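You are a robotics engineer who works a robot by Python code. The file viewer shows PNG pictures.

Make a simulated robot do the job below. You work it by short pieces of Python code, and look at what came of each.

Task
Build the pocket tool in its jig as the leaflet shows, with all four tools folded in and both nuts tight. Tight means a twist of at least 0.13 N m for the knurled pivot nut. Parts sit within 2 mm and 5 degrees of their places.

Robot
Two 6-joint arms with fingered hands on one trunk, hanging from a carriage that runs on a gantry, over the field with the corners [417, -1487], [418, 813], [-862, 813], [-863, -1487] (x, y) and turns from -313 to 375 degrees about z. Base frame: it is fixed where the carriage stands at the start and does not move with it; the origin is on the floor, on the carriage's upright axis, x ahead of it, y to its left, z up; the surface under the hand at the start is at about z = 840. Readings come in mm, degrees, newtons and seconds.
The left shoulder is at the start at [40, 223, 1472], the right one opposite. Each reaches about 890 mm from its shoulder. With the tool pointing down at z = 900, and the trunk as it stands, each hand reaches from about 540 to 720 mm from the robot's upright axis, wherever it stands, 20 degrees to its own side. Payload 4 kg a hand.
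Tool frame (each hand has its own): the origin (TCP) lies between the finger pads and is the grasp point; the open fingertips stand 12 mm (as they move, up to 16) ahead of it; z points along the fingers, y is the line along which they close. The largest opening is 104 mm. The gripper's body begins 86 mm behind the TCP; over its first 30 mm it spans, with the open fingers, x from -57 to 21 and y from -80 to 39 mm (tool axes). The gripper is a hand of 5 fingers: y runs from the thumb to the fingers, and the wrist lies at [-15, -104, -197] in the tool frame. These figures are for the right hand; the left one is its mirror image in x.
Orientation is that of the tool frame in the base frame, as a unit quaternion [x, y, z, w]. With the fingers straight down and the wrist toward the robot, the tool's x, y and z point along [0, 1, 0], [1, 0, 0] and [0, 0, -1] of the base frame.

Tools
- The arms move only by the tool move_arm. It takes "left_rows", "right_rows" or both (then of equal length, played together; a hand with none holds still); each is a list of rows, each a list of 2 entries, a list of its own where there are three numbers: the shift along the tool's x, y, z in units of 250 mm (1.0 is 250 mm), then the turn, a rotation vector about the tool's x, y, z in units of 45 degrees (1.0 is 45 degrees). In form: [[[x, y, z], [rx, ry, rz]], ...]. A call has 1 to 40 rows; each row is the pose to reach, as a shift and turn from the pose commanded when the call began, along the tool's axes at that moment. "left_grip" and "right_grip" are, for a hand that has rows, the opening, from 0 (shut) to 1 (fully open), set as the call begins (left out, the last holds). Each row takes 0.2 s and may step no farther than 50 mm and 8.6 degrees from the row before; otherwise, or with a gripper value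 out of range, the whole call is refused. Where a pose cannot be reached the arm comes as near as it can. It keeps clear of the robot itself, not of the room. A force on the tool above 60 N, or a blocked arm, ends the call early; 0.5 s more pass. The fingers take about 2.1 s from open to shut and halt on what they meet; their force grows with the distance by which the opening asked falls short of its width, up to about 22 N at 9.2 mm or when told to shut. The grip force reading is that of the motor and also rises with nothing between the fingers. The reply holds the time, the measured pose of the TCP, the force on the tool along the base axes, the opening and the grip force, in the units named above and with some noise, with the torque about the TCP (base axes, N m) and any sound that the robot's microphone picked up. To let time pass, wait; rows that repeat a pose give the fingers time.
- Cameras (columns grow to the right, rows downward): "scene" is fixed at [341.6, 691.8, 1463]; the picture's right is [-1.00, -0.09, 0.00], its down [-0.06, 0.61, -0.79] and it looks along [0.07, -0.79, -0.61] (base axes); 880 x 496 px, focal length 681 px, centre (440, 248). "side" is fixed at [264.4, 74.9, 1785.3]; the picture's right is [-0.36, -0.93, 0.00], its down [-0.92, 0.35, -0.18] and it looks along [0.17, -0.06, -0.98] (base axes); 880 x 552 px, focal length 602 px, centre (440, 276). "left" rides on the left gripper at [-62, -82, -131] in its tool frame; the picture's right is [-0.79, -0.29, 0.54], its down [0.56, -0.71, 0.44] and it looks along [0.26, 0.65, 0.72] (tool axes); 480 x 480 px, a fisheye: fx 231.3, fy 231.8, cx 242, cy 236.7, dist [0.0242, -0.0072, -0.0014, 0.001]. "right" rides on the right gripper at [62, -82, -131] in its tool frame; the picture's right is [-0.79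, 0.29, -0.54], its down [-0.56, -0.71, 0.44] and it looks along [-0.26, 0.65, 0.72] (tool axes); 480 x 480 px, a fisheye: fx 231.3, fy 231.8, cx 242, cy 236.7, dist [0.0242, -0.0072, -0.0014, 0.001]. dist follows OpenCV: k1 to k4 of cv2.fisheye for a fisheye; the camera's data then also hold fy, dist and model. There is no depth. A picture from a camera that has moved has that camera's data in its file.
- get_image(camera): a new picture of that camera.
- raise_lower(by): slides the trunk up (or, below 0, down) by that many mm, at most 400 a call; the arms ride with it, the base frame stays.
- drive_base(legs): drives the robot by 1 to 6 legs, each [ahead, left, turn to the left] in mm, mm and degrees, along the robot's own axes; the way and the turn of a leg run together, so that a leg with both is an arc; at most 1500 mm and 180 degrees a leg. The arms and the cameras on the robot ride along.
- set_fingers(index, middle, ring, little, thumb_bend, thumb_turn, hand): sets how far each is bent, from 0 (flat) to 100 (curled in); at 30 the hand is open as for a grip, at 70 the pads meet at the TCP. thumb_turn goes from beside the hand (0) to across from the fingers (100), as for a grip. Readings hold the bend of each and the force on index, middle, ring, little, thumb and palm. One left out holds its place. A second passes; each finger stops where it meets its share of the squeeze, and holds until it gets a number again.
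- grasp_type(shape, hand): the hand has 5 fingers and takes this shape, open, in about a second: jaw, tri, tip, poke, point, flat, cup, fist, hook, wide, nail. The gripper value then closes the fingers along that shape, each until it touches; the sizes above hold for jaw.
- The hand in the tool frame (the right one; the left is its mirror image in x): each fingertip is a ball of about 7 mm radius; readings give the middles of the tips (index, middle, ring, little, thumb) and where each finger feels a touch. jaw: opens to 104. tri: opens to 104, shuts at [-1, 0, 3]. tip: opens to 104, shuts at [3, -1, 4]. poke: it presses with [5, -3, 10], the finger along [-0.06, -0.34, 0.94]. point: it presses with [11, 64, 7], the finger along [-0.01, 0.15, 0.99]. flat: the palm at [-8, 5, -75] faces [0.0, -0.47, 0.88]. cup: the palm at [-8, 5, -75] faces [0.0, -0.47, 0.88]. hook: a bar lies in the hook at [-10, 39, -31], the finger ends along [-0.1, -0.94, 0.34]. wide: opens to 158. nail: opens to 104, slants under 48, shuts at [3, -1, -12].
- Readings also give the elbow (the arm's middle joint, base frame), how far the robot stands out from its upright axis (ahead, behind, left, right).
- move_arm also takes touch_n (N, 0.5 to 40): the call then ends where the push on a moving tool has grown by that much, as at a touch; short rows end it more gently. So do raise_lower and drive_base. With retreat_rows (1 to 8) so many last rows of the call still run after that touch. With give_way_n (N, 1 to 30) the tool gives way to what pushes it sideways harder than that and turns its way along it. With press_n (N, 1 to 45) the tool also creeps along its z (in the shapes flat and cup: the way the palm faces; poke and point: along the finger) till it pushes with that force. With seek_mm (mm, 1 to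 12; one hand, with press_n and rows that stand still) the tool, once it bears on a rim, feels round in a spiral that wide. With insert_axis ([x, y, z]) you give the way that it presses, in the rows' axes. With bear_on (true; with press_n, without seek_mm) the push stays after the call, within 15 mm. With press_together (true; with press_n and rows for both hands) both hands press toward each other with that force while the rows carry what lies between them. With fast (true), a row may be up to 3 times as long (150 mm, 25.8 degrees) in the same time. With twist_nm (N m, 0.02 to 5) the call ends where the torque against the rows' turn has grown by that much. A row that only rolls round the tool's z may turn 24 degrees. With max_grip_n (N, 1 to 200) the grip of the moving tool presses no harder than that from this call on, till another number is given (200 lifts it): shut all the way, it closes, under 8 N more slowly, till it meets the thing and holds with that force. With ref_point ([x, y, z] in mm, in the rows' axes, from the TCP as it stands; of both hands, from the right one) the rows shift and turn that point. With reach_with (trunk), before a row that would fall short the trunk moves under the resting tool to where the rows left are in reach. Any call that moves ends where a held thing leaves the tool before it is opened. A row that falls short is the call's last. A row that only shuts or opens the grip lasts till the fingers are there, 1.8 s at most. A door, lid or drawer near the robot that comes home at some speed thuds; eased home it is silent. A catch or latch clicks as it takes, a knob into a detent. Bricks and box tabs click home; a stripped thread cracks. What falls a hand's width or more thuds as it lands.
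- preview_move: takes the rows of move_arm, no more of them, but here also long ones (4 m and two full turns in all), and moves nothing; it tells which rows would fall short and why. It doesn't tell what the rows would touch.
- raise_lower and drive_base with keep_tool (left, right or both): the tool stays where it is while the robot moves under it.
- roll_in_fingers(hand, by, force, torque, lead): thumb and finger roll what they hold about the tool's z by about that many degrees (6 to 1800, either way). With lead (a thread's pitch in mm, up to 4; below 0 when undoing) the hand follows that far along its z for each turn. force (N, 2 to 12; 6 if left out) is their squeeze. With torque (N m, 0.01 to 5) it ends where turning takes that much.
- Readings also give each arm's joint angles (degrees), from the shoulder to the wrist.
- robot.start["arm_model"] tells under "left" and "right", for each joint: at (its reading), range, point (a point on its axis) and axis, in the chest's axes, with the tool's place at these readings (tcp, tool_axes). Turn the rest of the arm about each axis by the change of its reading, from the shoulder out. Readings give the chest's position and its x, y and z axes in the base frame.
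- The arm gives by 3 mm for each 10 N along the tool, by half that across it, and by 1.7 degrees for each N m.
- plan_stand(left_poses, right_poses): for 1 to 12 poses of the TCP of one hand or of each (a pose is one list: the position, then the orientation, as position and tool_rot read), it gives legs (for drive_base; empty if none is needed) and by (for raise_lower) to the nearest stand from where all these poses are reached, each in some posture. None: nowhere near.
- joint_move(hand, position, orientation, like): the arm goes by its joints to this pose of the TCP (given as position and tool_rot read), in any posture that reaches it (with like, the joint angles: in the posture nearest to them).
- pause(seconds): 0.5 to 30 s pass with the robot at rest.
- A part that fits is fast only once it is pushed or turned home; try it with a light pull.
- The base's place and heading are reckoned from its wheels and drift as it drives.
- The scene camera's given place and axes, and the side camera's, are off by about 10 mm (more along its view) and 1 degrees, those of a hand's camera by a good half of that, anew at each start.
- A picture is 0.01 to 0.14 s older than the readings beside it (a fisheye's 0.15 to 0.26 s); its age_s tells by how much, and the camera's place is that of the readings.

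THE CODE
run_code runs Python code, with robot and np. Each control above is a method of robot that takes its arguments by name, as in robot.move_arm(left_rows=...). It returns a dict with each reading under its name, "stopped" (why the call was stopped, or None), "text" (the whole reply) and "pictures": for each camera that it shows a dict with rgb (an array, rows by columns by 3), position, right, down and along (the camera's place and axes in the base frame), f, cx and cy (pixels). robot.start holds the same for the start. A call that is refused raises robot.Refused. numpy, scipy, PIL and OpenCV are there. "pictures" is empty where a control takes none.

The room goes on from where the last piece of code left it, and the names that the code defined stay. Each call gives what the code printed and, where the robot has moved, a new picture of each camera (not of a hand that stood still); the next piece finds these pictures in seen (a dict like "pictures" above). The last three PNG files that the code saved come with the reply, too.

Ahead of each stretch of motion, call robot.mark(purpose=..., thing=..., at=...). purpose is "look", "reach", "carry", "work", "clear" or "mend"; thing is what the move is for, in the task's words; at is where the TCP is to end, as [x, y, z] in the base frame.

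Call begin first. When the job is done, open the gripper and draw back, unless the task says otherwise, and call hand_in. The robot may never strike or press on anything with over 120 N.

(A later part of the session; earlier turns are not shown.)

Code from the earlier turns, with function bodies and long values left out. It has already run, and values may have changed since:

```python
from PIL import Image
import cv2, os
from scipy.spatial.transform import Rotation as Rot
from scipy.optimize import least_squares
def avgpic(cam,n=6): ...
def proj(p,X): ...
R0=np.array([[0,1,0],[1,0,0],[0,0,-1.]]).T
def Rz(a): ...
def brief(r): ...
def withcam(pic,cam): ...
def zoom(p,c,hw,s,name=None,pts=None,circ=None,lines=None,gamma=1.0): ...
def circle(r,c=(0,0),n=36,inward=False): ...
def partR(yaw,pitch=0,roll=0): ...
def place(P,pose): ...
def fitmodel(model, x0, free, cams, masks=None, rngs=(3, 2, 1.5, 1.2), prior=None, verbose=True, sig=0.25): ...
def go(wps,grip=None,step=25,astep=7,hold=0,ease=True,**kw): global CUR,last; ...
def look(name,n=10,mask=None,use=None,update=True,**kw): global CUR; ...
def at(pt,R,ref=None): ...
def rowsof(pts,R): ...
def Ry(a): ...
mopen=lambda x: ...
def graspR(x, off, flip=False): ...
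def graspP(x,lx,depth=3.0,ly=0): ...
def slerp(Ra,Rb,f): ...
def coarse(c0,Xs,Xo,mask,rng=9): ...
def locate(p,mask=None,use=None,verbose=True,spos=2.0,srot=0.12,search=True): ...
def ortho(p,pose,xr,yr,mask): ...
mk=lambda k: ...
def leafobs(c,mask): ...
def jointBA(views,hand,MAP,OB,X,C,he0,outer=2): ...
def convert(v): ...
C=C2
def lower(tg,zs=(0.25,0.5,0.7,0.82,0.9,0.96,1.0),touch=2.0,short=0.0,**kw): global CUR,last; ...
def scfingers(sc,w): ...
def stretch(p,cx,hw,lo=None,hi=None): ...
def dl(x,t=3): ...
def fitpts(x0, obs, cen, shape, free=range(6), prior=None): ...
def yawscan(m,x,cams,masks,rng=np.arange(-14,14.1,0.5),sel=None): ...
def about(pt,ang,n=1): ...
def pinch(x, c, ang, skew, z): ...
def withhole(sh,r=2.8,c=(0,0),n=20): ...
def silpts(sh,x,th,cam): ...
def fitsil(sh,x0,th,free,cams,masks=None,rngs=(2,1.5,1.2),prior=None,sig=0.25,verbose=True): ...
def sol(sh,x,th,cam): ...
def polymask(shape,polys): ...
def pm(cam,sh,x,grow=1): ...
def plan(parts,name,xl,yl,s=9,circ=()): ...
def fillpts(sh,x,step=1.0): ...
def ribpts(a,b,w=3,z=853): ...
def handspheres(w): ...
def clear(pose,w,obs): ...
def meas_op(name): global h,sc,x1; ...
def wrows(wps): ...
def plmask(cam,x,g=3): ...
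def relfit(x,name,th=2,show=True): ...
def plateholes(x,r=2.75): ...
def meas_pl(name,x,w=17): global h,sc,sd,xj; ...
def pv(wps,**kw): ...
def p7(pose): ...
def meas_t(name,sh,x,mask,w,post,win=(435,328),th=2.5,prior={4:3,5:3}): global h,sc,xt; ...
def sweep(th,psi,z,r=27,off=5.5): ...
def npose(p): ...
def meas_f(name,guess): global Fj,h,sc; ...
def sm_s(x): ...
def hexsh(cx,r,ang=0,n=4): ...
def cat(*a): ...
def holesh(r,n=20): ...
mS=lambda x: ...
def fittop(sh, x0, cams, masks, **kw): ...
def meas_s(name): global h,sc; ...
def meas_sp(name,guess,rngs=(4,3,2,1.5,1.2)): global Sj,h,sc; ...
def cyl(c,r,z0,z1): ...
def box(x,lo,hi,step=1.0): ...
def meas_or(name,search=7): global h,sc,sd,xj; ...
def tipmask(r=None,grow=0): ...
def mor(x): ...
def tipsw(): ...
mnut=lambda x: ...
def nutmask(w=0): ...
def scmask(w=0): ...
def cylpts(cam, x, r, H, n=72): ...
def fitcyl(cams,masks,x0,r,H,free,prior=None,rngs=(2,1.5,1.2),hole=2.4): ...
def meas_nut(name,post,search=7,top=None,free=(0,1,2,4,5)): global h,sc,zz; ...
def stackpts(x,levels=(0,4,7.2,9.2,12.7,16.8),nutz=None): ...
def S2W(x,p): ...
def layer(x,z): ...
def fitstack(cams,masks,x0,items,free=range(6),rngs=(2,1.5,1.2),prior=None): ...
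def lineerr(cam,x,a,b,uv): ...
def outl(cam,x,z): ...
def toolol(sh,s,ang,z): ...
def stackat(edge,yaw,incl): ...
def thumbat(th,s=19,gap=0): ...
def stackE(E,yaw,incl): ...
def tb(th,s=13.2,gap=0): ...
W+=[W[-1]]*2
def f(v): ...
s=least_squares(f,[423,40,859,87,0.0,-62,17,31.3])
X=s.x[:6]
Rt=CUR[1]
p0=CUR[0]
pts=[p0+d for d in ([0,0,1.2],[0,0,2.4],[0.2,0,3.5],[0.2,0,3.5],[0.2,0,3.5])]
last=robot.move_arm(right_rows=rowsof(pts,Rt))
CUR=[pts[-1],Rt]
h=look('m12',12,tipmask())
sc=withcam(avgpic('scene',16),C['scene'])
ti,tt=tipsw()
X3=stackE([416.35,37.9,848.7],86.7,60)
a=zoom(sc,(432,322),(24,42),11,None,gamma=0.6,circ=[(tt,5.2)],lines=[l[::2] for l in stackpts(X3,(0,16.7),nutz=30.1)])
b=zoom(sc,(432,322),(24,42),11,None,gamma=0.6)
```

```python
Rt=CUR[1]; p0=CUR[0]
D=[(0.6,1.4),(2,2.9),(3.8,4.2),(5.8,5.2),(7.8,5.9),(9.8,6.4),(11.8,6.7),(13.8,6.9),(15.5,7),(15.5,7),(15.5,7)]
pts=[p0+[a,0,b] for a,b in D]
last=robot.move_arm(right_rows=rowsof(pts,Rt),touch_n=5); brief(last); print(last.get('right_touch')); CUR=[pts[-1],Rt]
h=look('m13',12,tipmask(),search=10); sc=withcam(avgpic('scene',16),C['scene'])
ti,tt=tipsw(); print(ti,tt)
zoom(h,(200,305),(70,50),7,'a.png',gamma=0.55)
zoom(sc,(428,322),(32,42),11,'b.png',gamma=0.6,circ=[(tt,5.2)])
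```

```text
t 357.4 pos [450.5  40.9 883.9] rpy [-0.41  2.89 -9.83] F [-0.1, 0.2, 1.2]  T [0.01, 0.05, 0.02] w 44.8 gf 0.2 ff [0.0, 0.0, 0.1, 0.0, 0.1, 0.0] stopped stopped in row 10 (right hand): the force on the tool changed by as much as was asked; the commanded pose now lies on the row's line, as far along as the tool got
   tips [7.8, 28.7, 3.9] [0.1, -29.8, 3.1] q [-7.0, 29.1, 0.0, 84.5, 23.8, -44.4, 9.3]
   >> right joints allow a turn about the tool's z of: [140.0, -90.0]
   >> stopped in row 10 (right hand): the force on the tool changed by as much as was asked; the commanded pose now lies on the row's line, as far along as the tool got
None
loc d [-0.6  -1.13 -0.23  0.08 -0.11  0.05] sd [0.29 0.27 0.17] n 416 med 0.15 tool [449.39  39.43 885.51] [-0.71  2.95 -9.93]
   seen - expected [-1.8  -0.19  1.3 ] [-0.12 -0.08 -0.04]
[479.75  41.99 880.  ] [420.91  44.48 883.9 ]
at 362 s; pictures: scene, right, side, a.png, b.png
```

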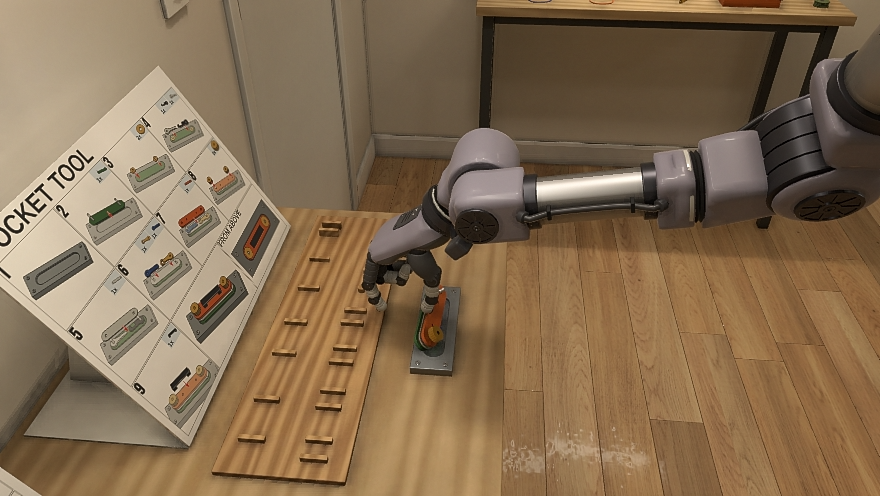

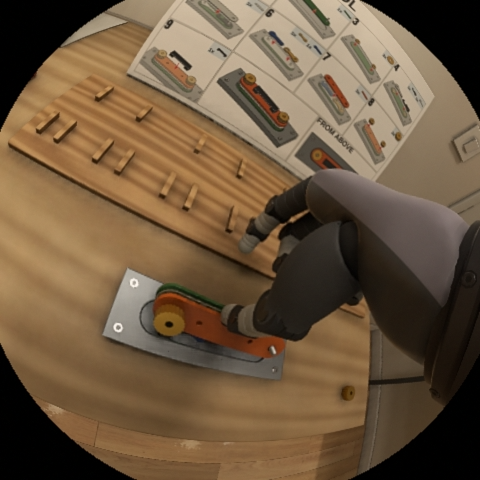

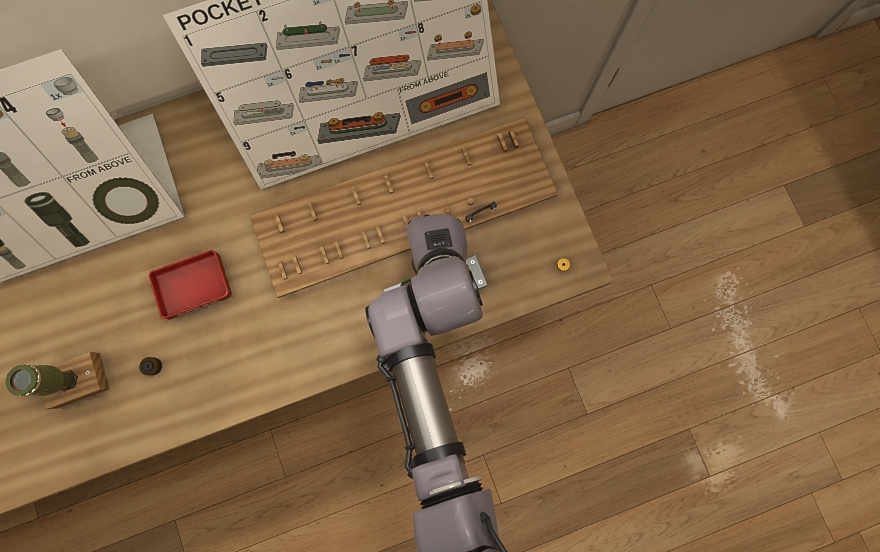

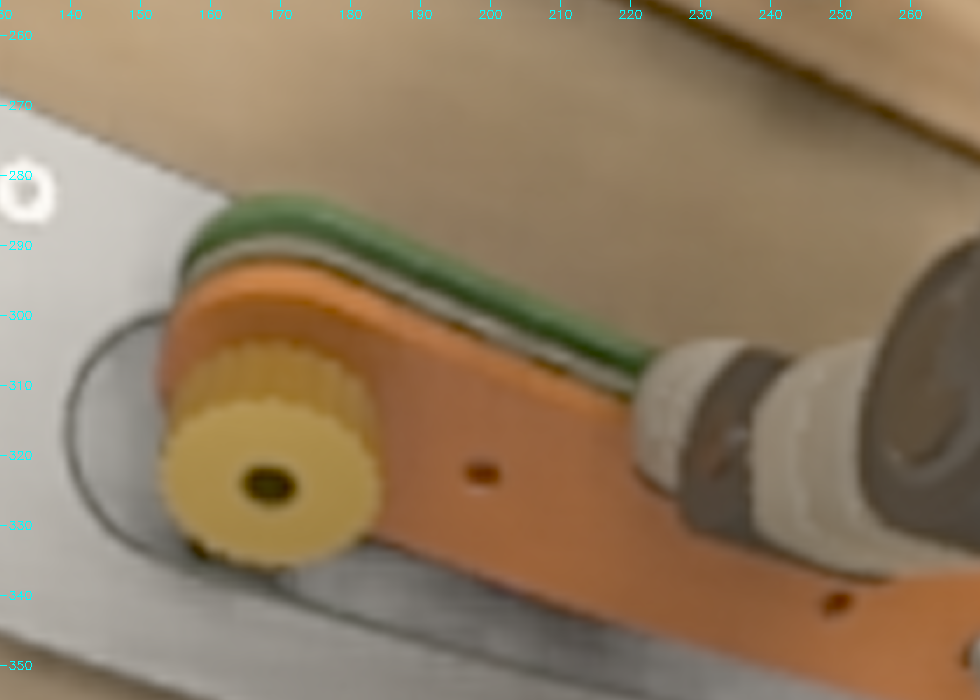

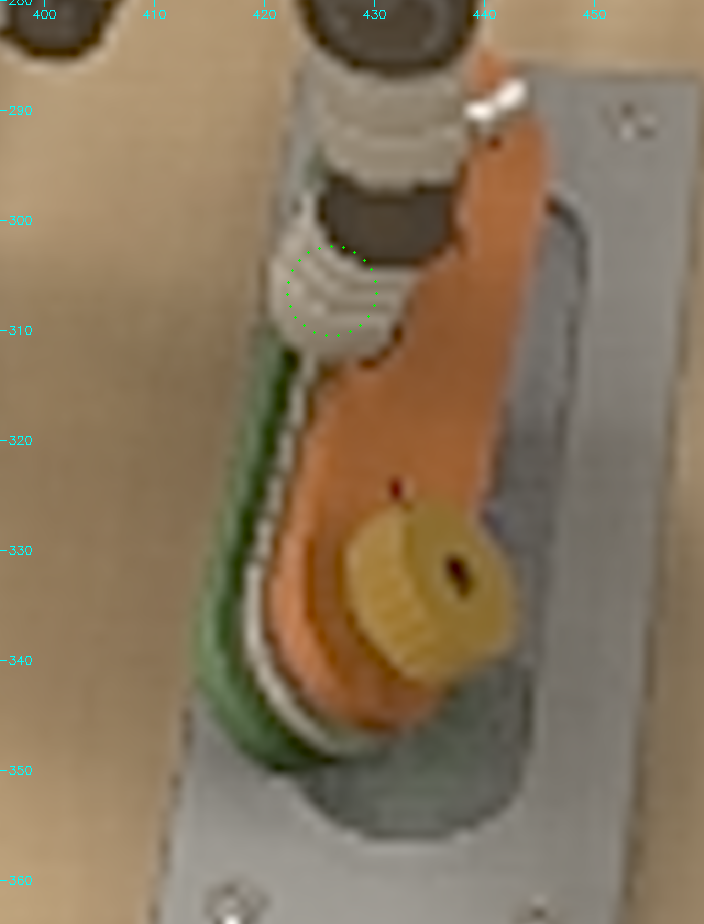

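```python
def f(v):
    x=v[:6]; zo=v[6]; r=[]
    for uv in ((418.3,316),(415,333)): r.append(lineerr(sc,x,(-50,-12,0),(50,-12,0),uv))
    for uv in ((426,322),(423.6,331)): r.append(0.5*lineerr(sc,x,(-50,-12,zo),(50,-12,zo),uv))
    for uv in ((444.8,302),(441,322)): r.append(lineerr(sc,x,(-50,12,zo),(50,12,zo),uv))
    g=outl(sc,x,0); r+=[g[:,1].max()-350.2]
    r+=list(proj(sc,S2W(x,(22,0,zo))[0])-(432,324.5))+list(proj(h,S2W(x,(22,0,zo))[0])-(198.8,322.7))+list(proj(h,S2W(x,(-22,0,zo))[0])-(249.6,341.2))
    r+=list(proj(sc,S2W(x,(44,0,v[7]))[0])-(437.6,332.2))+list(proj(h,S2W(x,(44,0,v[7]))[0])-(168.3,324.3))
    for uv in ((190,289.3),(215,301.5)): r.append(lineerr(h,x,(-50,-12,0),(50,-12,0),uv))
    for uv in ((190,304),(212,313)): r.append(lineerr(h,x,(-50,-12,zo),(50,-12,zo),uv))
    for uv in ((190,335),(235,350.5)): r.append(lineerr(h,x,(-50,12,zo),(50,12,zo),uv))
    r+=[x[4]/1.5]
    return np.array(r)
s=least_squares(f,[424,38,858,87,0.0,-50,17,30.3]); X=s.x[:6]; print(s.x,s.fun.round(1))
print('green lower',S2W(X,[(44,12,0),(-44,12,0)]),'tops',S2W(X,[(4,-12,0),(4,-12,8),(4,-12,17)]))
print('thumb in stack frame',(tt-X[:3])@partR(*X[3:6]),'nail',(tt+[-0.5,0,-10]-X[:3])@partR(*X[3:6]))
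zoom(h,(215,315),(75,50),7,'a.png',gamma=0.55,lines=stackpts(X,(0,s.x[6]),nutz=s.x[7]))
zoom(sc,(430,322),(24,42),11,'b.png',gamma=0.6,circ=[(tt,5.2)],lines=[l[::2] for l in stackpts(X,(0,s.x[6]),nutz=s.x[7])])
```

```text
[422.1   38.8  857.58  86.98   0.1  -46.96  17.26  30.51] [-0.6  0.4  0.2  0.1 -0.2  0.2  0.6  0.8 -0.2 -0.3  0.5 -0.   0.4  0.1 -0.3  0.  -0.2 -0.5  0.3  0.3 -0.   0.6  0.7  0.1]
green lower [[416.25  83.18 848.88]
 [411.61  -4.7  848.74]] tops [[430.49  42.34 866.36]
 [424.65  42.64 871.82]
 [418.08  42.98 877.96]]
thumb in stack frame [  5.66 -18.21  19.04] nail [  5.61 -10.56  12.58]
at 362 s; pictures: a.png, b.png
```

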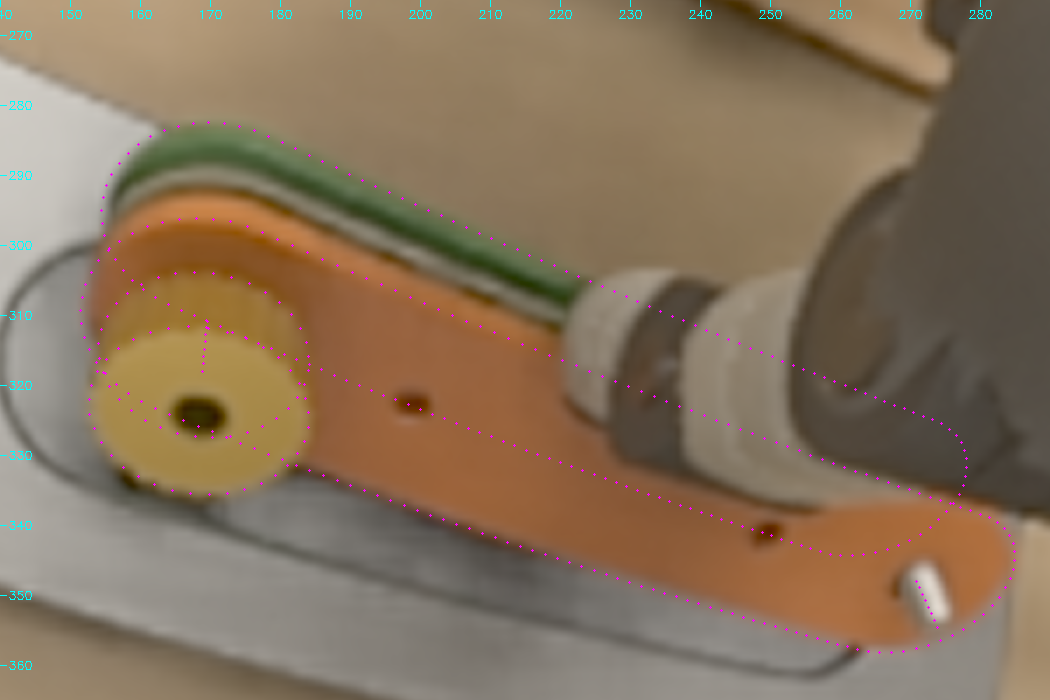

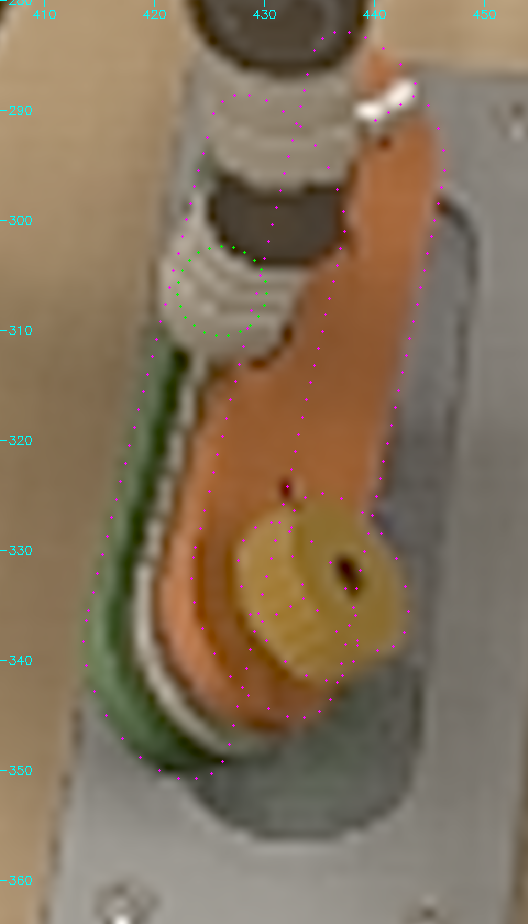

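```python
Rt=CUR[1]; p0=CUR[0]
D=[(1.2,0),(2.6,-0.2),(4,-0.5),(5.5,-0.8),(7,-1.1),(8.5,-1.4),(8.5,-1.4),(8.5,-1.4),(8.5,-1.4)]
pts=[p0+[a,0,b] for a,b in D]
last=robot.move_arm(right_rows=rowsof(pts,Rt),touch_n=6); brief(last); print(last.get('right_touch')); CUR=[pts[-1],Rt]
h=look('m14',12,tipmask(),search=8); sc=withcam(avgpic('scene',16),C['scene'])
ti,tt=tipsw(); print(ti,tt)
zoom(h,(210,315),(80,50),6,'a.png',gamma=0.55)
zoom(sc,(428,322),(32,42),11,'b.png',gamma=0.6,circ=[(tt,5.2)])
```

```text
t 366.4 pos [458.5  39.7 883.4] rpy [-0.41  2.89 -9.83] F [-0.1, -0.1, -0.9] [-0.07, 0.01, 0.08] T [0.02, 0.0, -0.04] w 44.5 gf 0.0 ff [0.1, 0.0, 0.0, 0.1, 0.0, 0.1] stopped None
   tips [7.8, 28.7, 3.9] [0.1, -29.8, 3.1] q [-5.1, 28.5, 0.0, 82.7, 23.9, -44.6, 8.1]
   >> right joints allow a turn about the tool's z of: [140.0, -80.0]
None
loc d [ 0.77  0.21  0.75  0.15 -0.15  0.07] sd [0.29 0.27 0.17] n 423 med 0.16 tool [457.98  38.92 883.99] [-0.64  2.92 -9.91]
   seen - expected [ 0.09 -0.51 -0.13] [ 0.06 -0.04  0.01]
[488.34  41.49 878.5 ] [429.5   43.97 882.36]
at 367 s; pictures: scene, right, side, a.png, b.png
```

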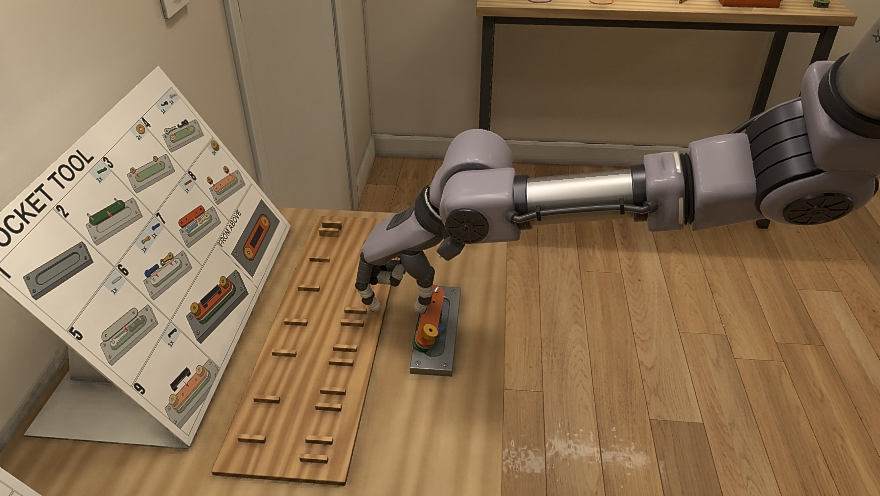

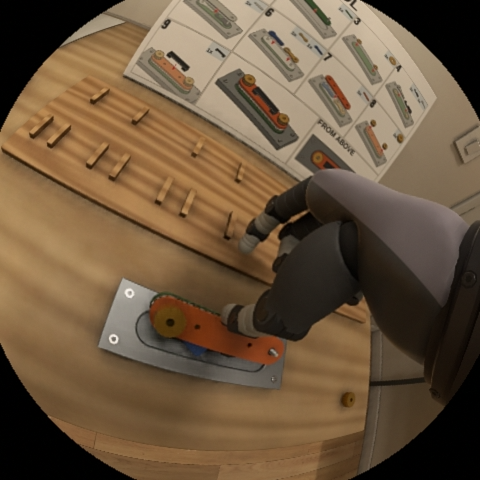

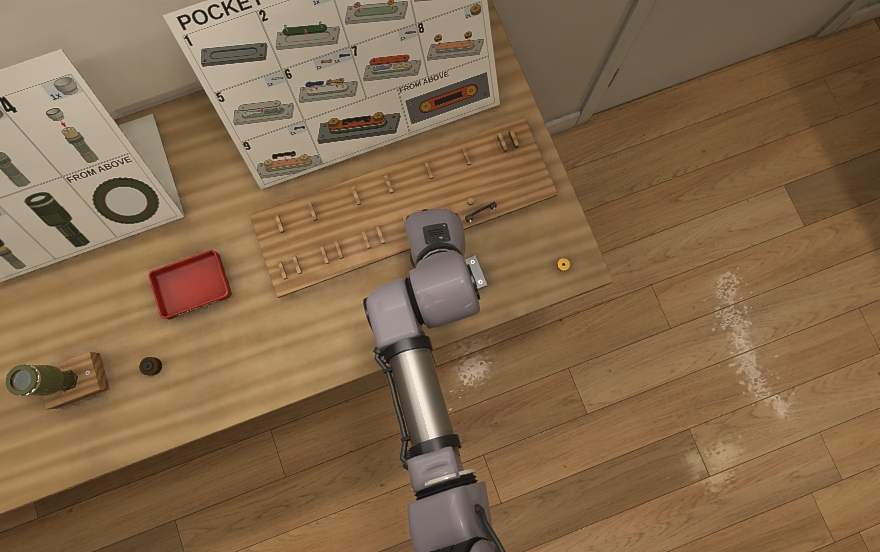

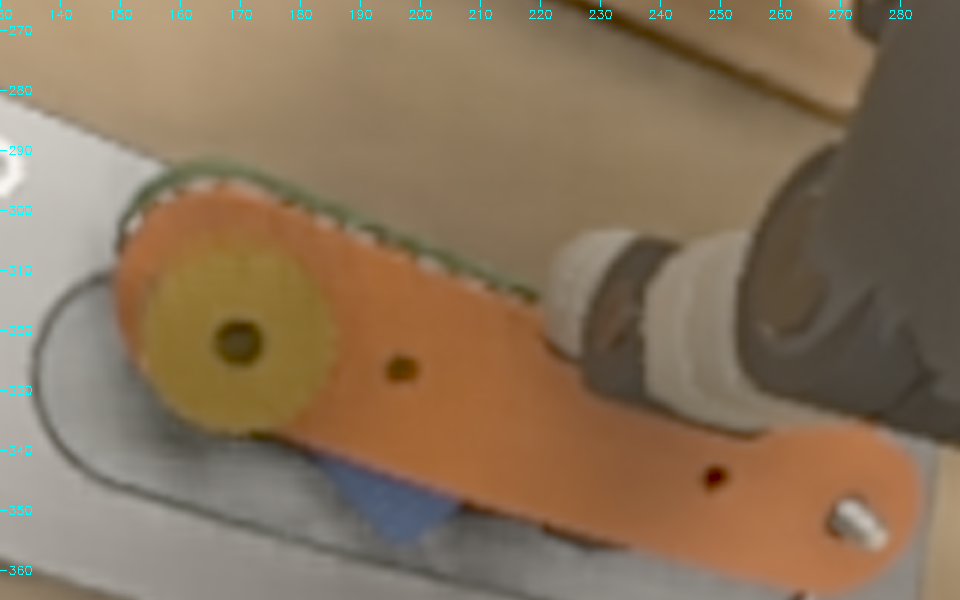

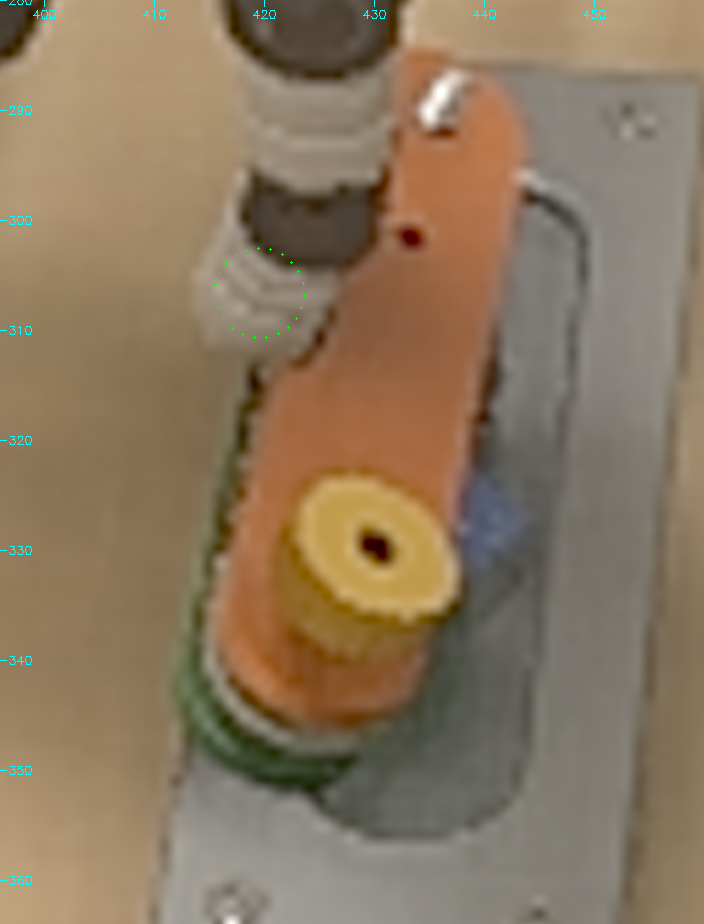

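```python
nm=np.zeros((480,480),np.uint8); cv2.circle(nm,(170,321),18,1,-1); cv2.fillPoly(nm,[np.array([(180,339),(210,349),(198,359)])],1)
sm=polymask((496,880),[[(410,270),(433,270),(432,303),(426,314),(410,316)],[(420,321),(446,320),(446,336),(432,341),(420,340)]])
x=np.array([418.5,39,869.5,87,0,-22,88.14,11.96])
x=fitmodel(mor,x,range(6),[h,sc],[tipmask()|(nm>0),sm],rngs=(5,4,3,2,1.5,1.2))
X=layer(x[:6],-16.8); print(X,S2W(X,[(44,12,0),(-44,12,0),(44,-12,0),(-44,-12,0),(6,-12,0),(6,-12,4),(6,-12,9),(6,-12,16.8)]))
zoom(h,(210,325),(80,50),6,'a.png',gamma=0.55,lines=stackpts(X,(0,16.8),nutz=30.3))
zoom(sc,(428,322),(32,42),11,'b.png',gamma=0.6,lines=[l[::2] for l in stackpts(X,(0,16.8),nutz=30.3)])
```

```text
fit [415.31  40.16 869.32  87.23   0.16 -24.31  88.14  11.96] sd [0.06 0.12 0.22 0.11 0.17 1.15] [(122, 0.23), (120, 0.18)]
[422.22  39.87 854.01  87.23   0.16 -24.31] [[413.42  84.36 849.19]
 [409.17  -3.54 848.94]
 [435.27  83.27 859.07]
 [431.01  -4.63 858.82]
 [433.43  45.32 858.96]
 [431.79  45.39 862.61]
 [429.73  45.47 867.16]
 [426.52  45.61 874.27]]
at 367 s; pictures: a.png, b.png
```

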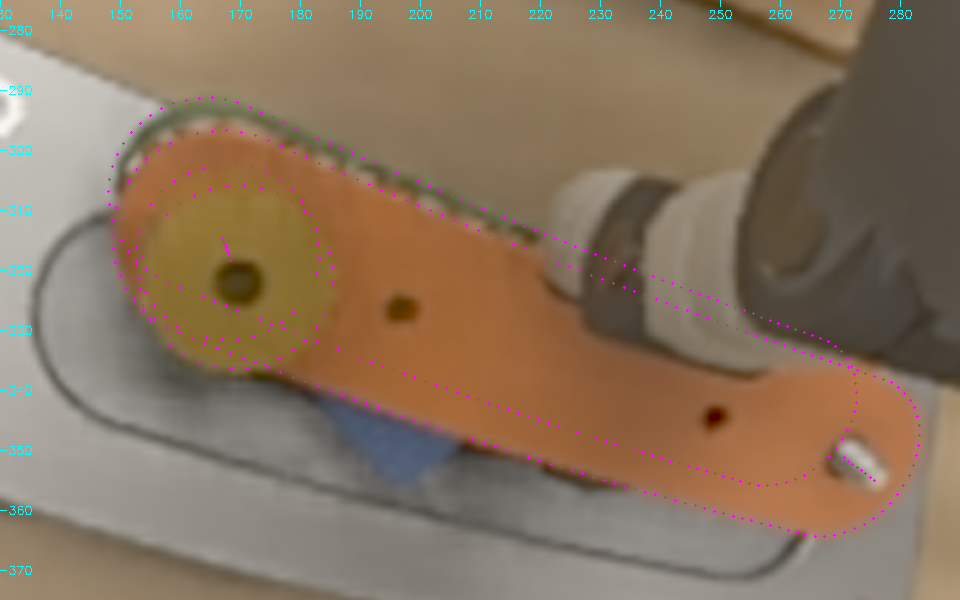

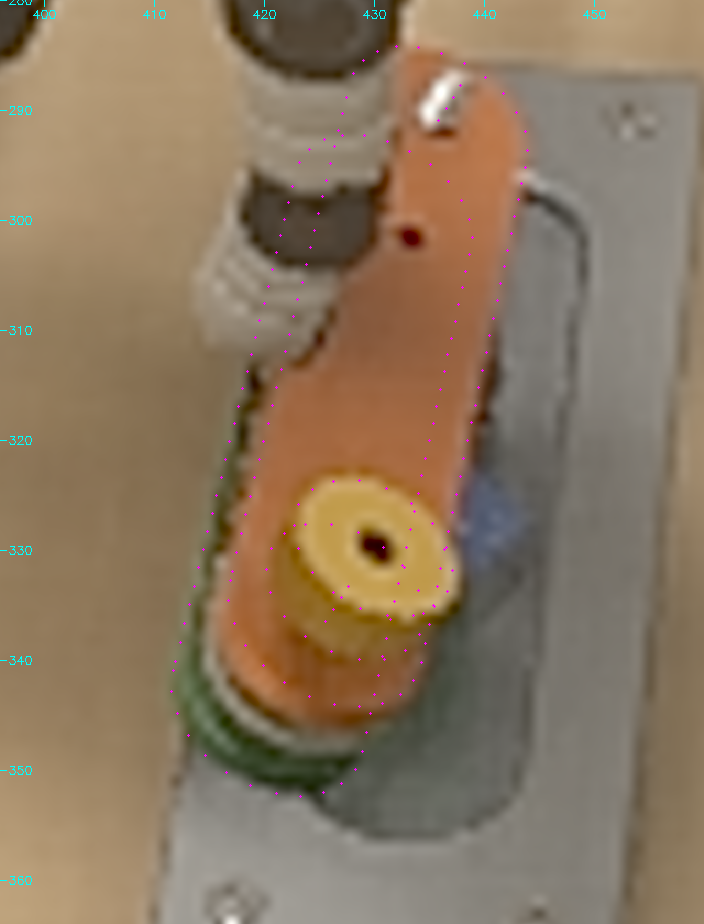

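```python
Rt=CUR[1]; TI=np.array([7.8,29.7,3.9]); i0=CUR[0]+Rt@TI; print(i0)
W=[i0+[0,0,4],i0+[-6,1,8],np.array([468,45,887]),np.array([452,46.5,884]),np.array([445,47,875]),np.array([443,47,866]),np.array([442,47,862]),np.array([441,47,861.6])]
W+=[W[-1]]*2
pts=[at(w,Rt,ref=TI)[0] for w in W]
robot.mark(purpose='mend',thing='pocket tool',at=at([424.3,47,861.3],Rt,ref=TI)[0].tolist())
last=robot.move_arm(right_rows=rowsof(pts,Rt)); brief(last); CUR=[pts[-1],Rt]
h=look('m15',12,tipmask()); ti,tt=tipsw(); print(ti,tt)
Rt=CUR[1]
W=[np.array([x,47+(439-x)*0.1,861.4]) for x in (439,437,435,433,431,429,427.5,426,426,426)]
pts=[at(w,Rt,ref=TI)[0] for w in W]
last=robot.move_arm(right_rows=rowsof(pts,Rt),touch_n=3); brief(last); print(last.get('right_touch')); CUR=[pts[-1],Rt]
h=look('m16',12,tipmask()); sc=withcam(avgpic('scene',16),C['scene']); ti,tt=tipsw(); print(ti,tt)
X4=np.array([408.06,41.87,848.1,90.06,0,0])
zoom(h,(225,285),(80,55),6,'a.png',gamma=0.55,lines=stackpts(X4,(16.8,),nutz=30.3))
zoom(sc,(432,322),(32,42),11,'b.png',gamma=0.6,lines=[l[::2] for l in stackpts(X4,(16.8,),nutz=30.3)],circ=[(ti,5.2)])
```

```text
[488.34  41.49 878.5 ]
t 368.6 pos [411.6  46.4 867. ] rpy [-0.41  2.89 -9.83] F [0.1, -0.3, -0.9] [0.07, 0.05, 0.34] T [0.01, -0.01, 0.04] w 44.5 gf 0.1 ff [0.1, 0.0, 0.0, 0.0, 0.0, 0.0] stopped None
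   tips [7.8, 28.7, 3.9] [0.1, -29.8, 3.1] q [-13.4, 29.3, 0.0, 86.8, 22.5, -40.1, 11.6]
   >> right joints allow a turn about the tool's z of: [160.0, -100.0]
loc d [ 0.27  0.31  0.05  0.02 -0.06  0.07] sd [0.3  0.3  0.32] n 325 med 0.14 tool [410.62  44.78 867.13] [-0.62  2.95 -9.86]
   seen - expected [-0.02  0.35  0.03] [0.03 0.03 0.05]
[440.97  47.38 861.62] [382.14  49.8  865.51]
t 370.8 pos [395.4  47.5 866. ] rpy [-0.41  2.89 -9.83] F [0.5, -0.5, 0.9] [0.33, -0.19, 0.58] T [0.02, -0.06, 0.0] w 45.1 gf 0.1 ff [0.0, 0.1, 0.0, 0.1, 0.0, 0.0] stopped None
   tips [7.8, 28.7, 3.9] [0.1, -29.8, 3.1] q [-16.4, 29.9, 0.0, 88.7, 21.8, -38.9, 13.3]
   >> right joints allow a turn about the tool's z of: [180.0, -120.0]
None
loc d [-0.6   0.82 -0.31 -0.02 -0.04  0.04] sd [0.31 0.3  0.36] n 343 med 0.15 tool [395.08  46.71 866.1 ] [-0.69  2.88 -9.88]
   seen - expected [-0.57  1.   -0.81] [-0.08 -0.06 -0.02]
[425.43  49.28 860.62] [366.59  51.73 864.45]
at 374 s; pictures: scene, right, side, a.png, b.png
```

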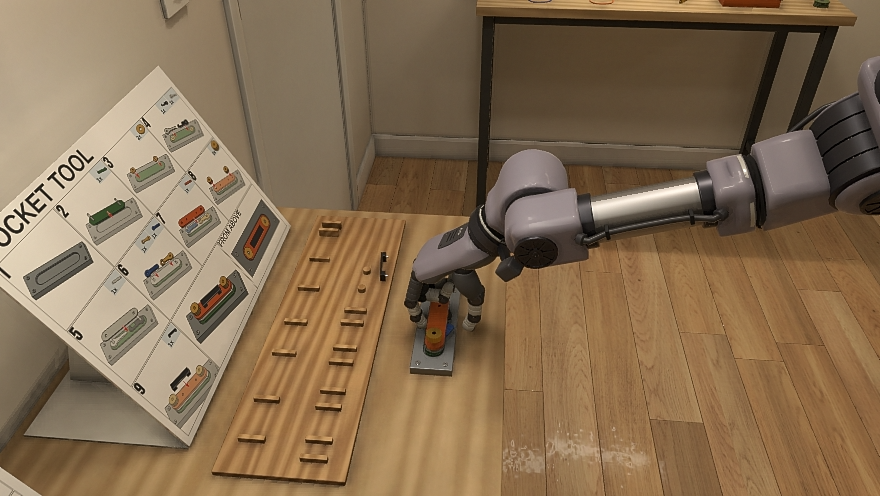

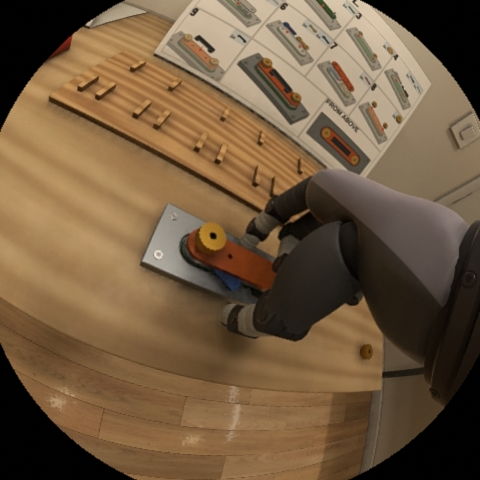

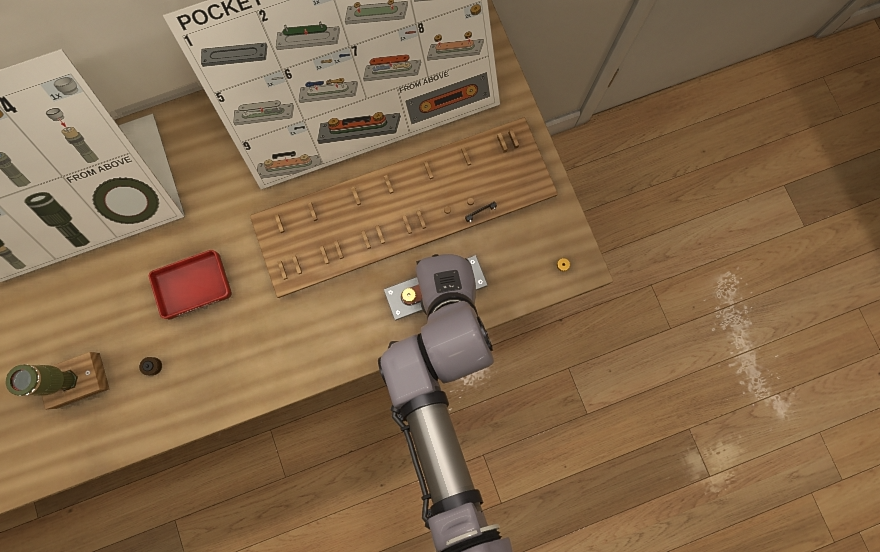

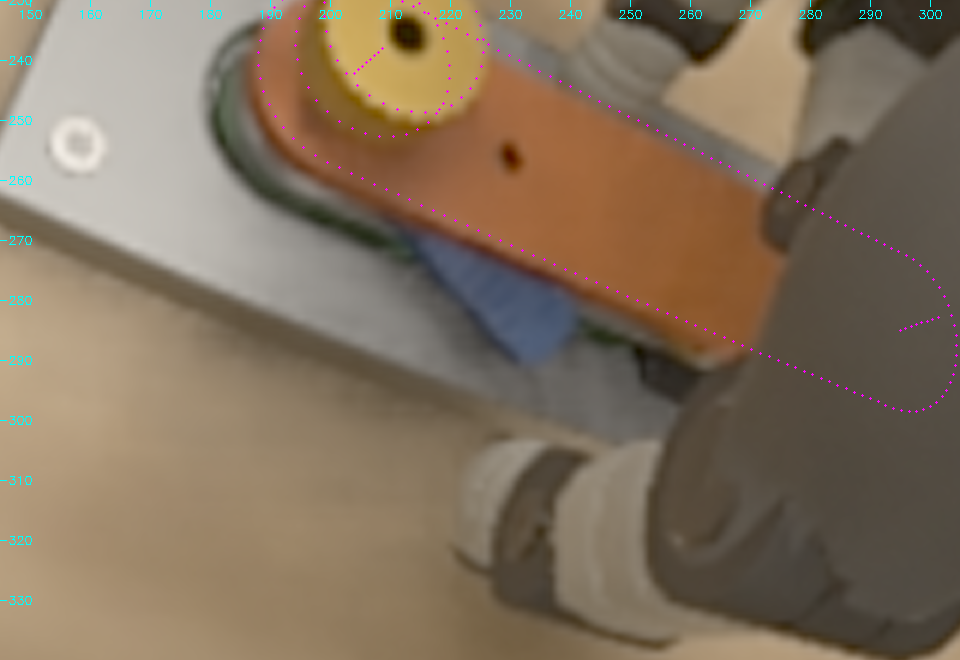

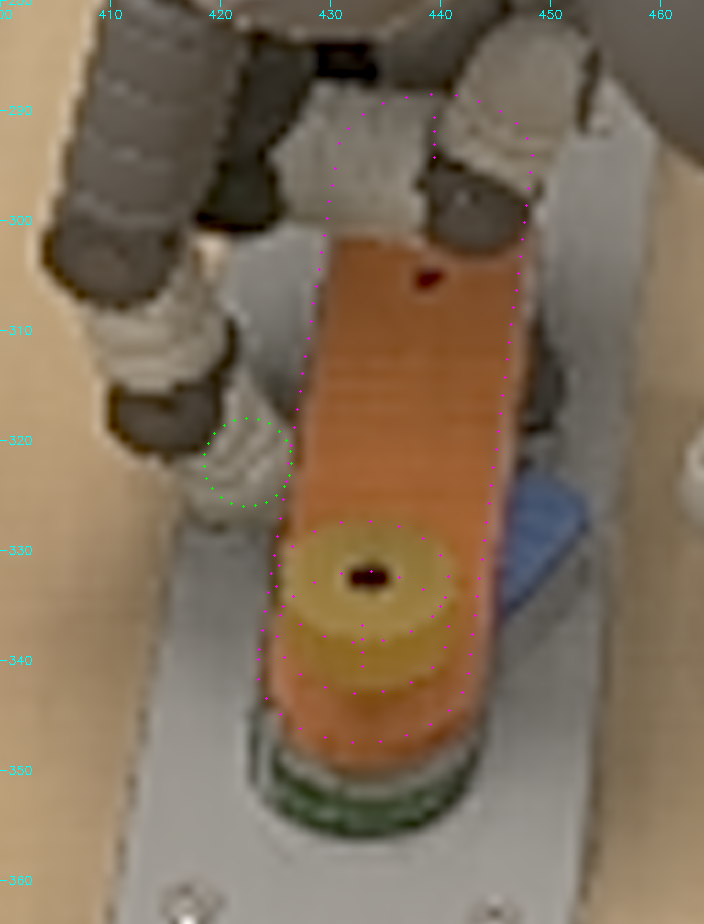

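```python
sd=withcam(avgpic('side',16),C['side'])
nm=np.zeros((480,480),np.uint8); cv2.circle(nm,(211,238),18,1,-1)
sm=polymask((496,880),[[(400,270),(470,270),(470,304),(400,304)],[(400,300),(429,300),(427,330),(400,330)],[(424,325),(442,325),(442,344),(424,344)]])
sdm=polymask((552,880),[[(414,240),(475,240),(480,290),(475,330),(426,330),(417,290)]])
Oj=fitmodel(mor,np.array([407.1,42.5,864.9,90,0,0,88.14,11.96]),range(6),[h,sc,sd],[tipmask()|(nm>0),sm,sdm],rngs=(3,2,1.5,1.2))
zz,L=fitcyl([h,sc,sd],[None,None,None],np.array([407.5,86.2,878.6,0,0,0]),9.66,7.97,[0,1,2,4,5],hole=2.47,rngs=(2.5,2,1.5,1.2))
a=zoom(h,(211,240),(24,24),11,None,gamma=0.6,lines=[L[0]]); b=zoom(sc,(433,338),(16,16),16.5,None,gamma=0.7,lines=[L[1]])
Image.fromarray(np.hstack([a,b])).save('a.png')
GC=np.array([2.9,-1.3,3.95])
def nutR(psi): return Rz(psi)@Ry(-3.0)@R0
for psi in (-100,-70,-40,0,40,80,110):
    r=robot.preview_move(right_rows=wrows([at([407.3,86,895],nutR(psi/2),ref=GC),at([407.3,86,876],nutR(psi),ref=GC)])); print(psi,r['text'].split('\n')[0])
Rn_=nutR(0); print(Rn_@np.array([6.2,12.4,4.75]),Rn_@np.array([0.1,-15.8,3.1]))
```

```text
fit [406.91  41.72 864.89  90.16  -0.06  -0.6   88.14  11.96] sd [0.1  0.11 0.19 0.16 0.26 0.58] [(84, 0.1), (89, 0.36), (60, 0.41)]
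cyl [407.33  85.51 878.5    0.     1.46   0.15   9.66   7.97   2.47] sd [0.06 0.05 0.1  0.55 0.56] [(119, 0.13), (123, 0.11), (119, 0.21)]
-100 every row is in reach
-70 every row is in reach
-40 every row is in reach
0 every row is in reach
40 every row is in reach
80 every row is in reach
110 every row is in reach
[12.63  6.2  -4.09] [-15.62   0.1   -3.92]
at 374 s; pictures: scene, side, a.png
```

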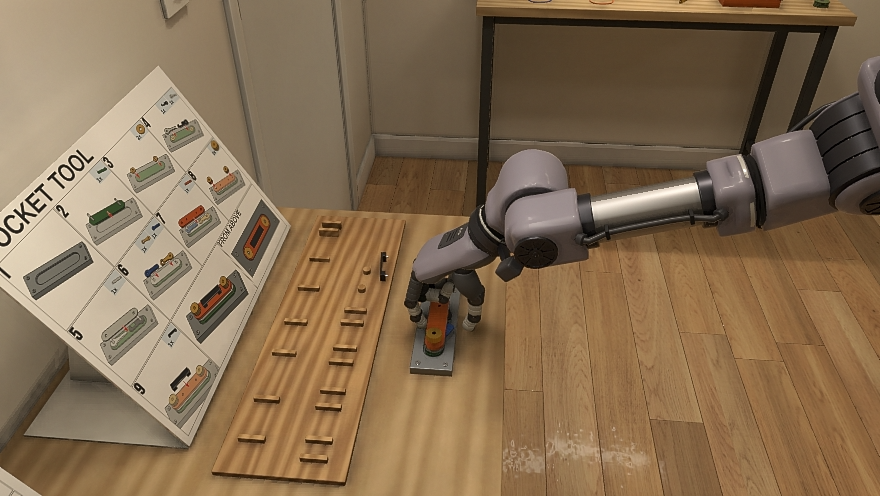

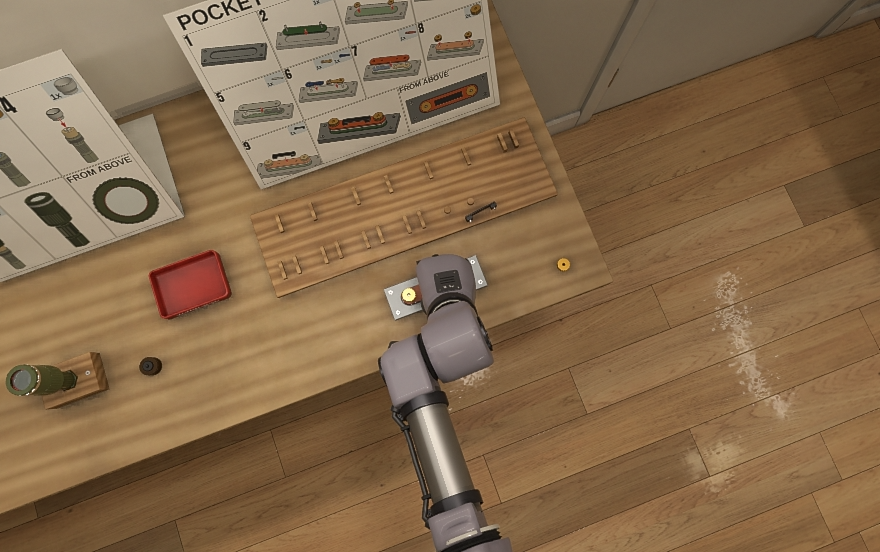

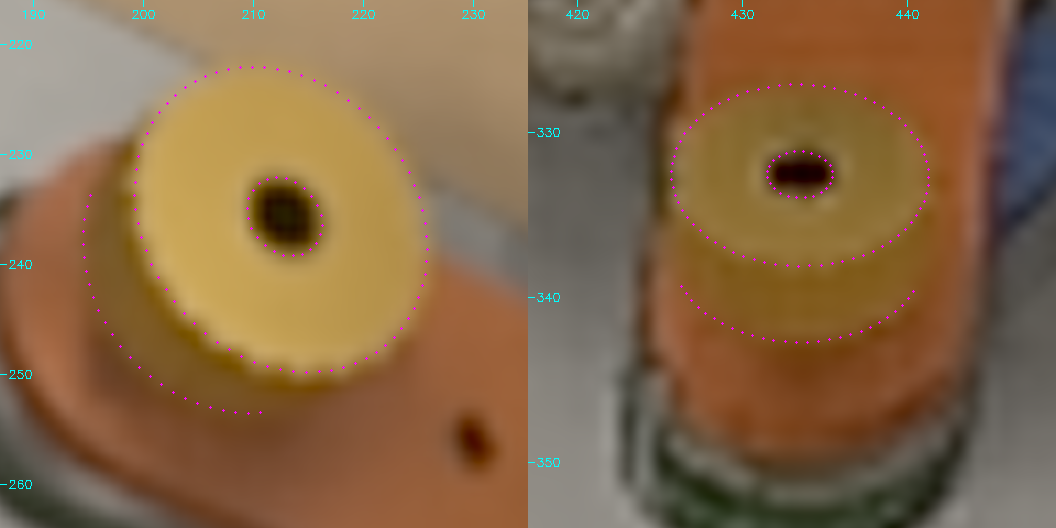

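```python
NUT=np.array([407.3,85.55,878.5])
def nutpose(psi,z,c=None): 
    c=NUT if c is None else c
    return at([c[0],c[1],z],nutR(psi),ref=GC)
def nlook(name,**kw):
    global h
    nm=np.zeros((480,480),np.uint8); cv2.circle(nm,(238,279),20,1,-1)
    h=look(name,10,tipmask()|(nm>0),**kw); g=CUR[0]+CUR[1]@GC
    print('   GC',g,'tilt',np.degrees(Rot.from_matrix(CUR[1]@nutR(psi_now()).T).as_rotvec()),'psi',psi_now()); return g
def psi_now(): return Rot.from_matrix(CUR[1]@R0.T).as_euler('ZYX',degrees=True)[0]
p0,Rc=CUR
pts=[p0+[1.5,0,0.5],p0+[3,0,5],p0+[4,0,14],p0+[6,2,26]]
robot.mark(purpose='mend',thing='knurled nut',at=nutpose(-90,876.3)[0].tolist())
last=robot.move_arm(right_rows=rowsof(pts,Rc)); CUR=[pts[-1],Rc]
go([nutpose(-45,899,[405,70]),nutpose(-90,893)],grip=28/104,step=12,astep=8,hold=2)
g=nlook('u1',search=9)
sc=withcam(avgpic('scene',12),C['scene']); ti,tt=tipsw()
zoom(h,(235,280),(60,55),8,'a.png',gamma=0.6,lines=[place(circle(9.7,n=48)[0],np.r_[NUT,0,0,0])],circ=[(ti,7),(tt,7.8)],pts=[g])
```

```text
t 378.3 pos [404.7  85.  896.7] rpy [ -0.01  -3.09 -89.77] F [-0.9, 1.2, 0.0] [0.09, -0.03, 0.01] T [0.0, -0.02, 0.02] w 28.7 gf 0.1 ff [0.0, 0.0, 0.0, 0.0, 0.0, 0.1] stopped None
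   tips [7.5, 20.4, 3.7] [0.5, -22.3, 2.4] q [-2.5, 7.7, 0.0, 82.8, -32.9, -81.4, 95.0]
   >> right joints allow a turn about the tool's z of: [90.0, -250.0]
loc d [-0.6  -0.48  0.72  0.09  0.02  0.  ] sd [0.29 0.32 0.26] n 422 med 0.14 tool [403.93  84.77 896.86] [  0.05  -2.91 -89.89]
   seen - expected [-0.47  0.31 -0.15] [ 0.09 -0.05  0.12]
   GC [406.83  85.87 892.86] tilt [ 0.09 -0.05  0.  ] psi -89.8874319853272
at 378 s; pictures: scene, right, side, a.png
```

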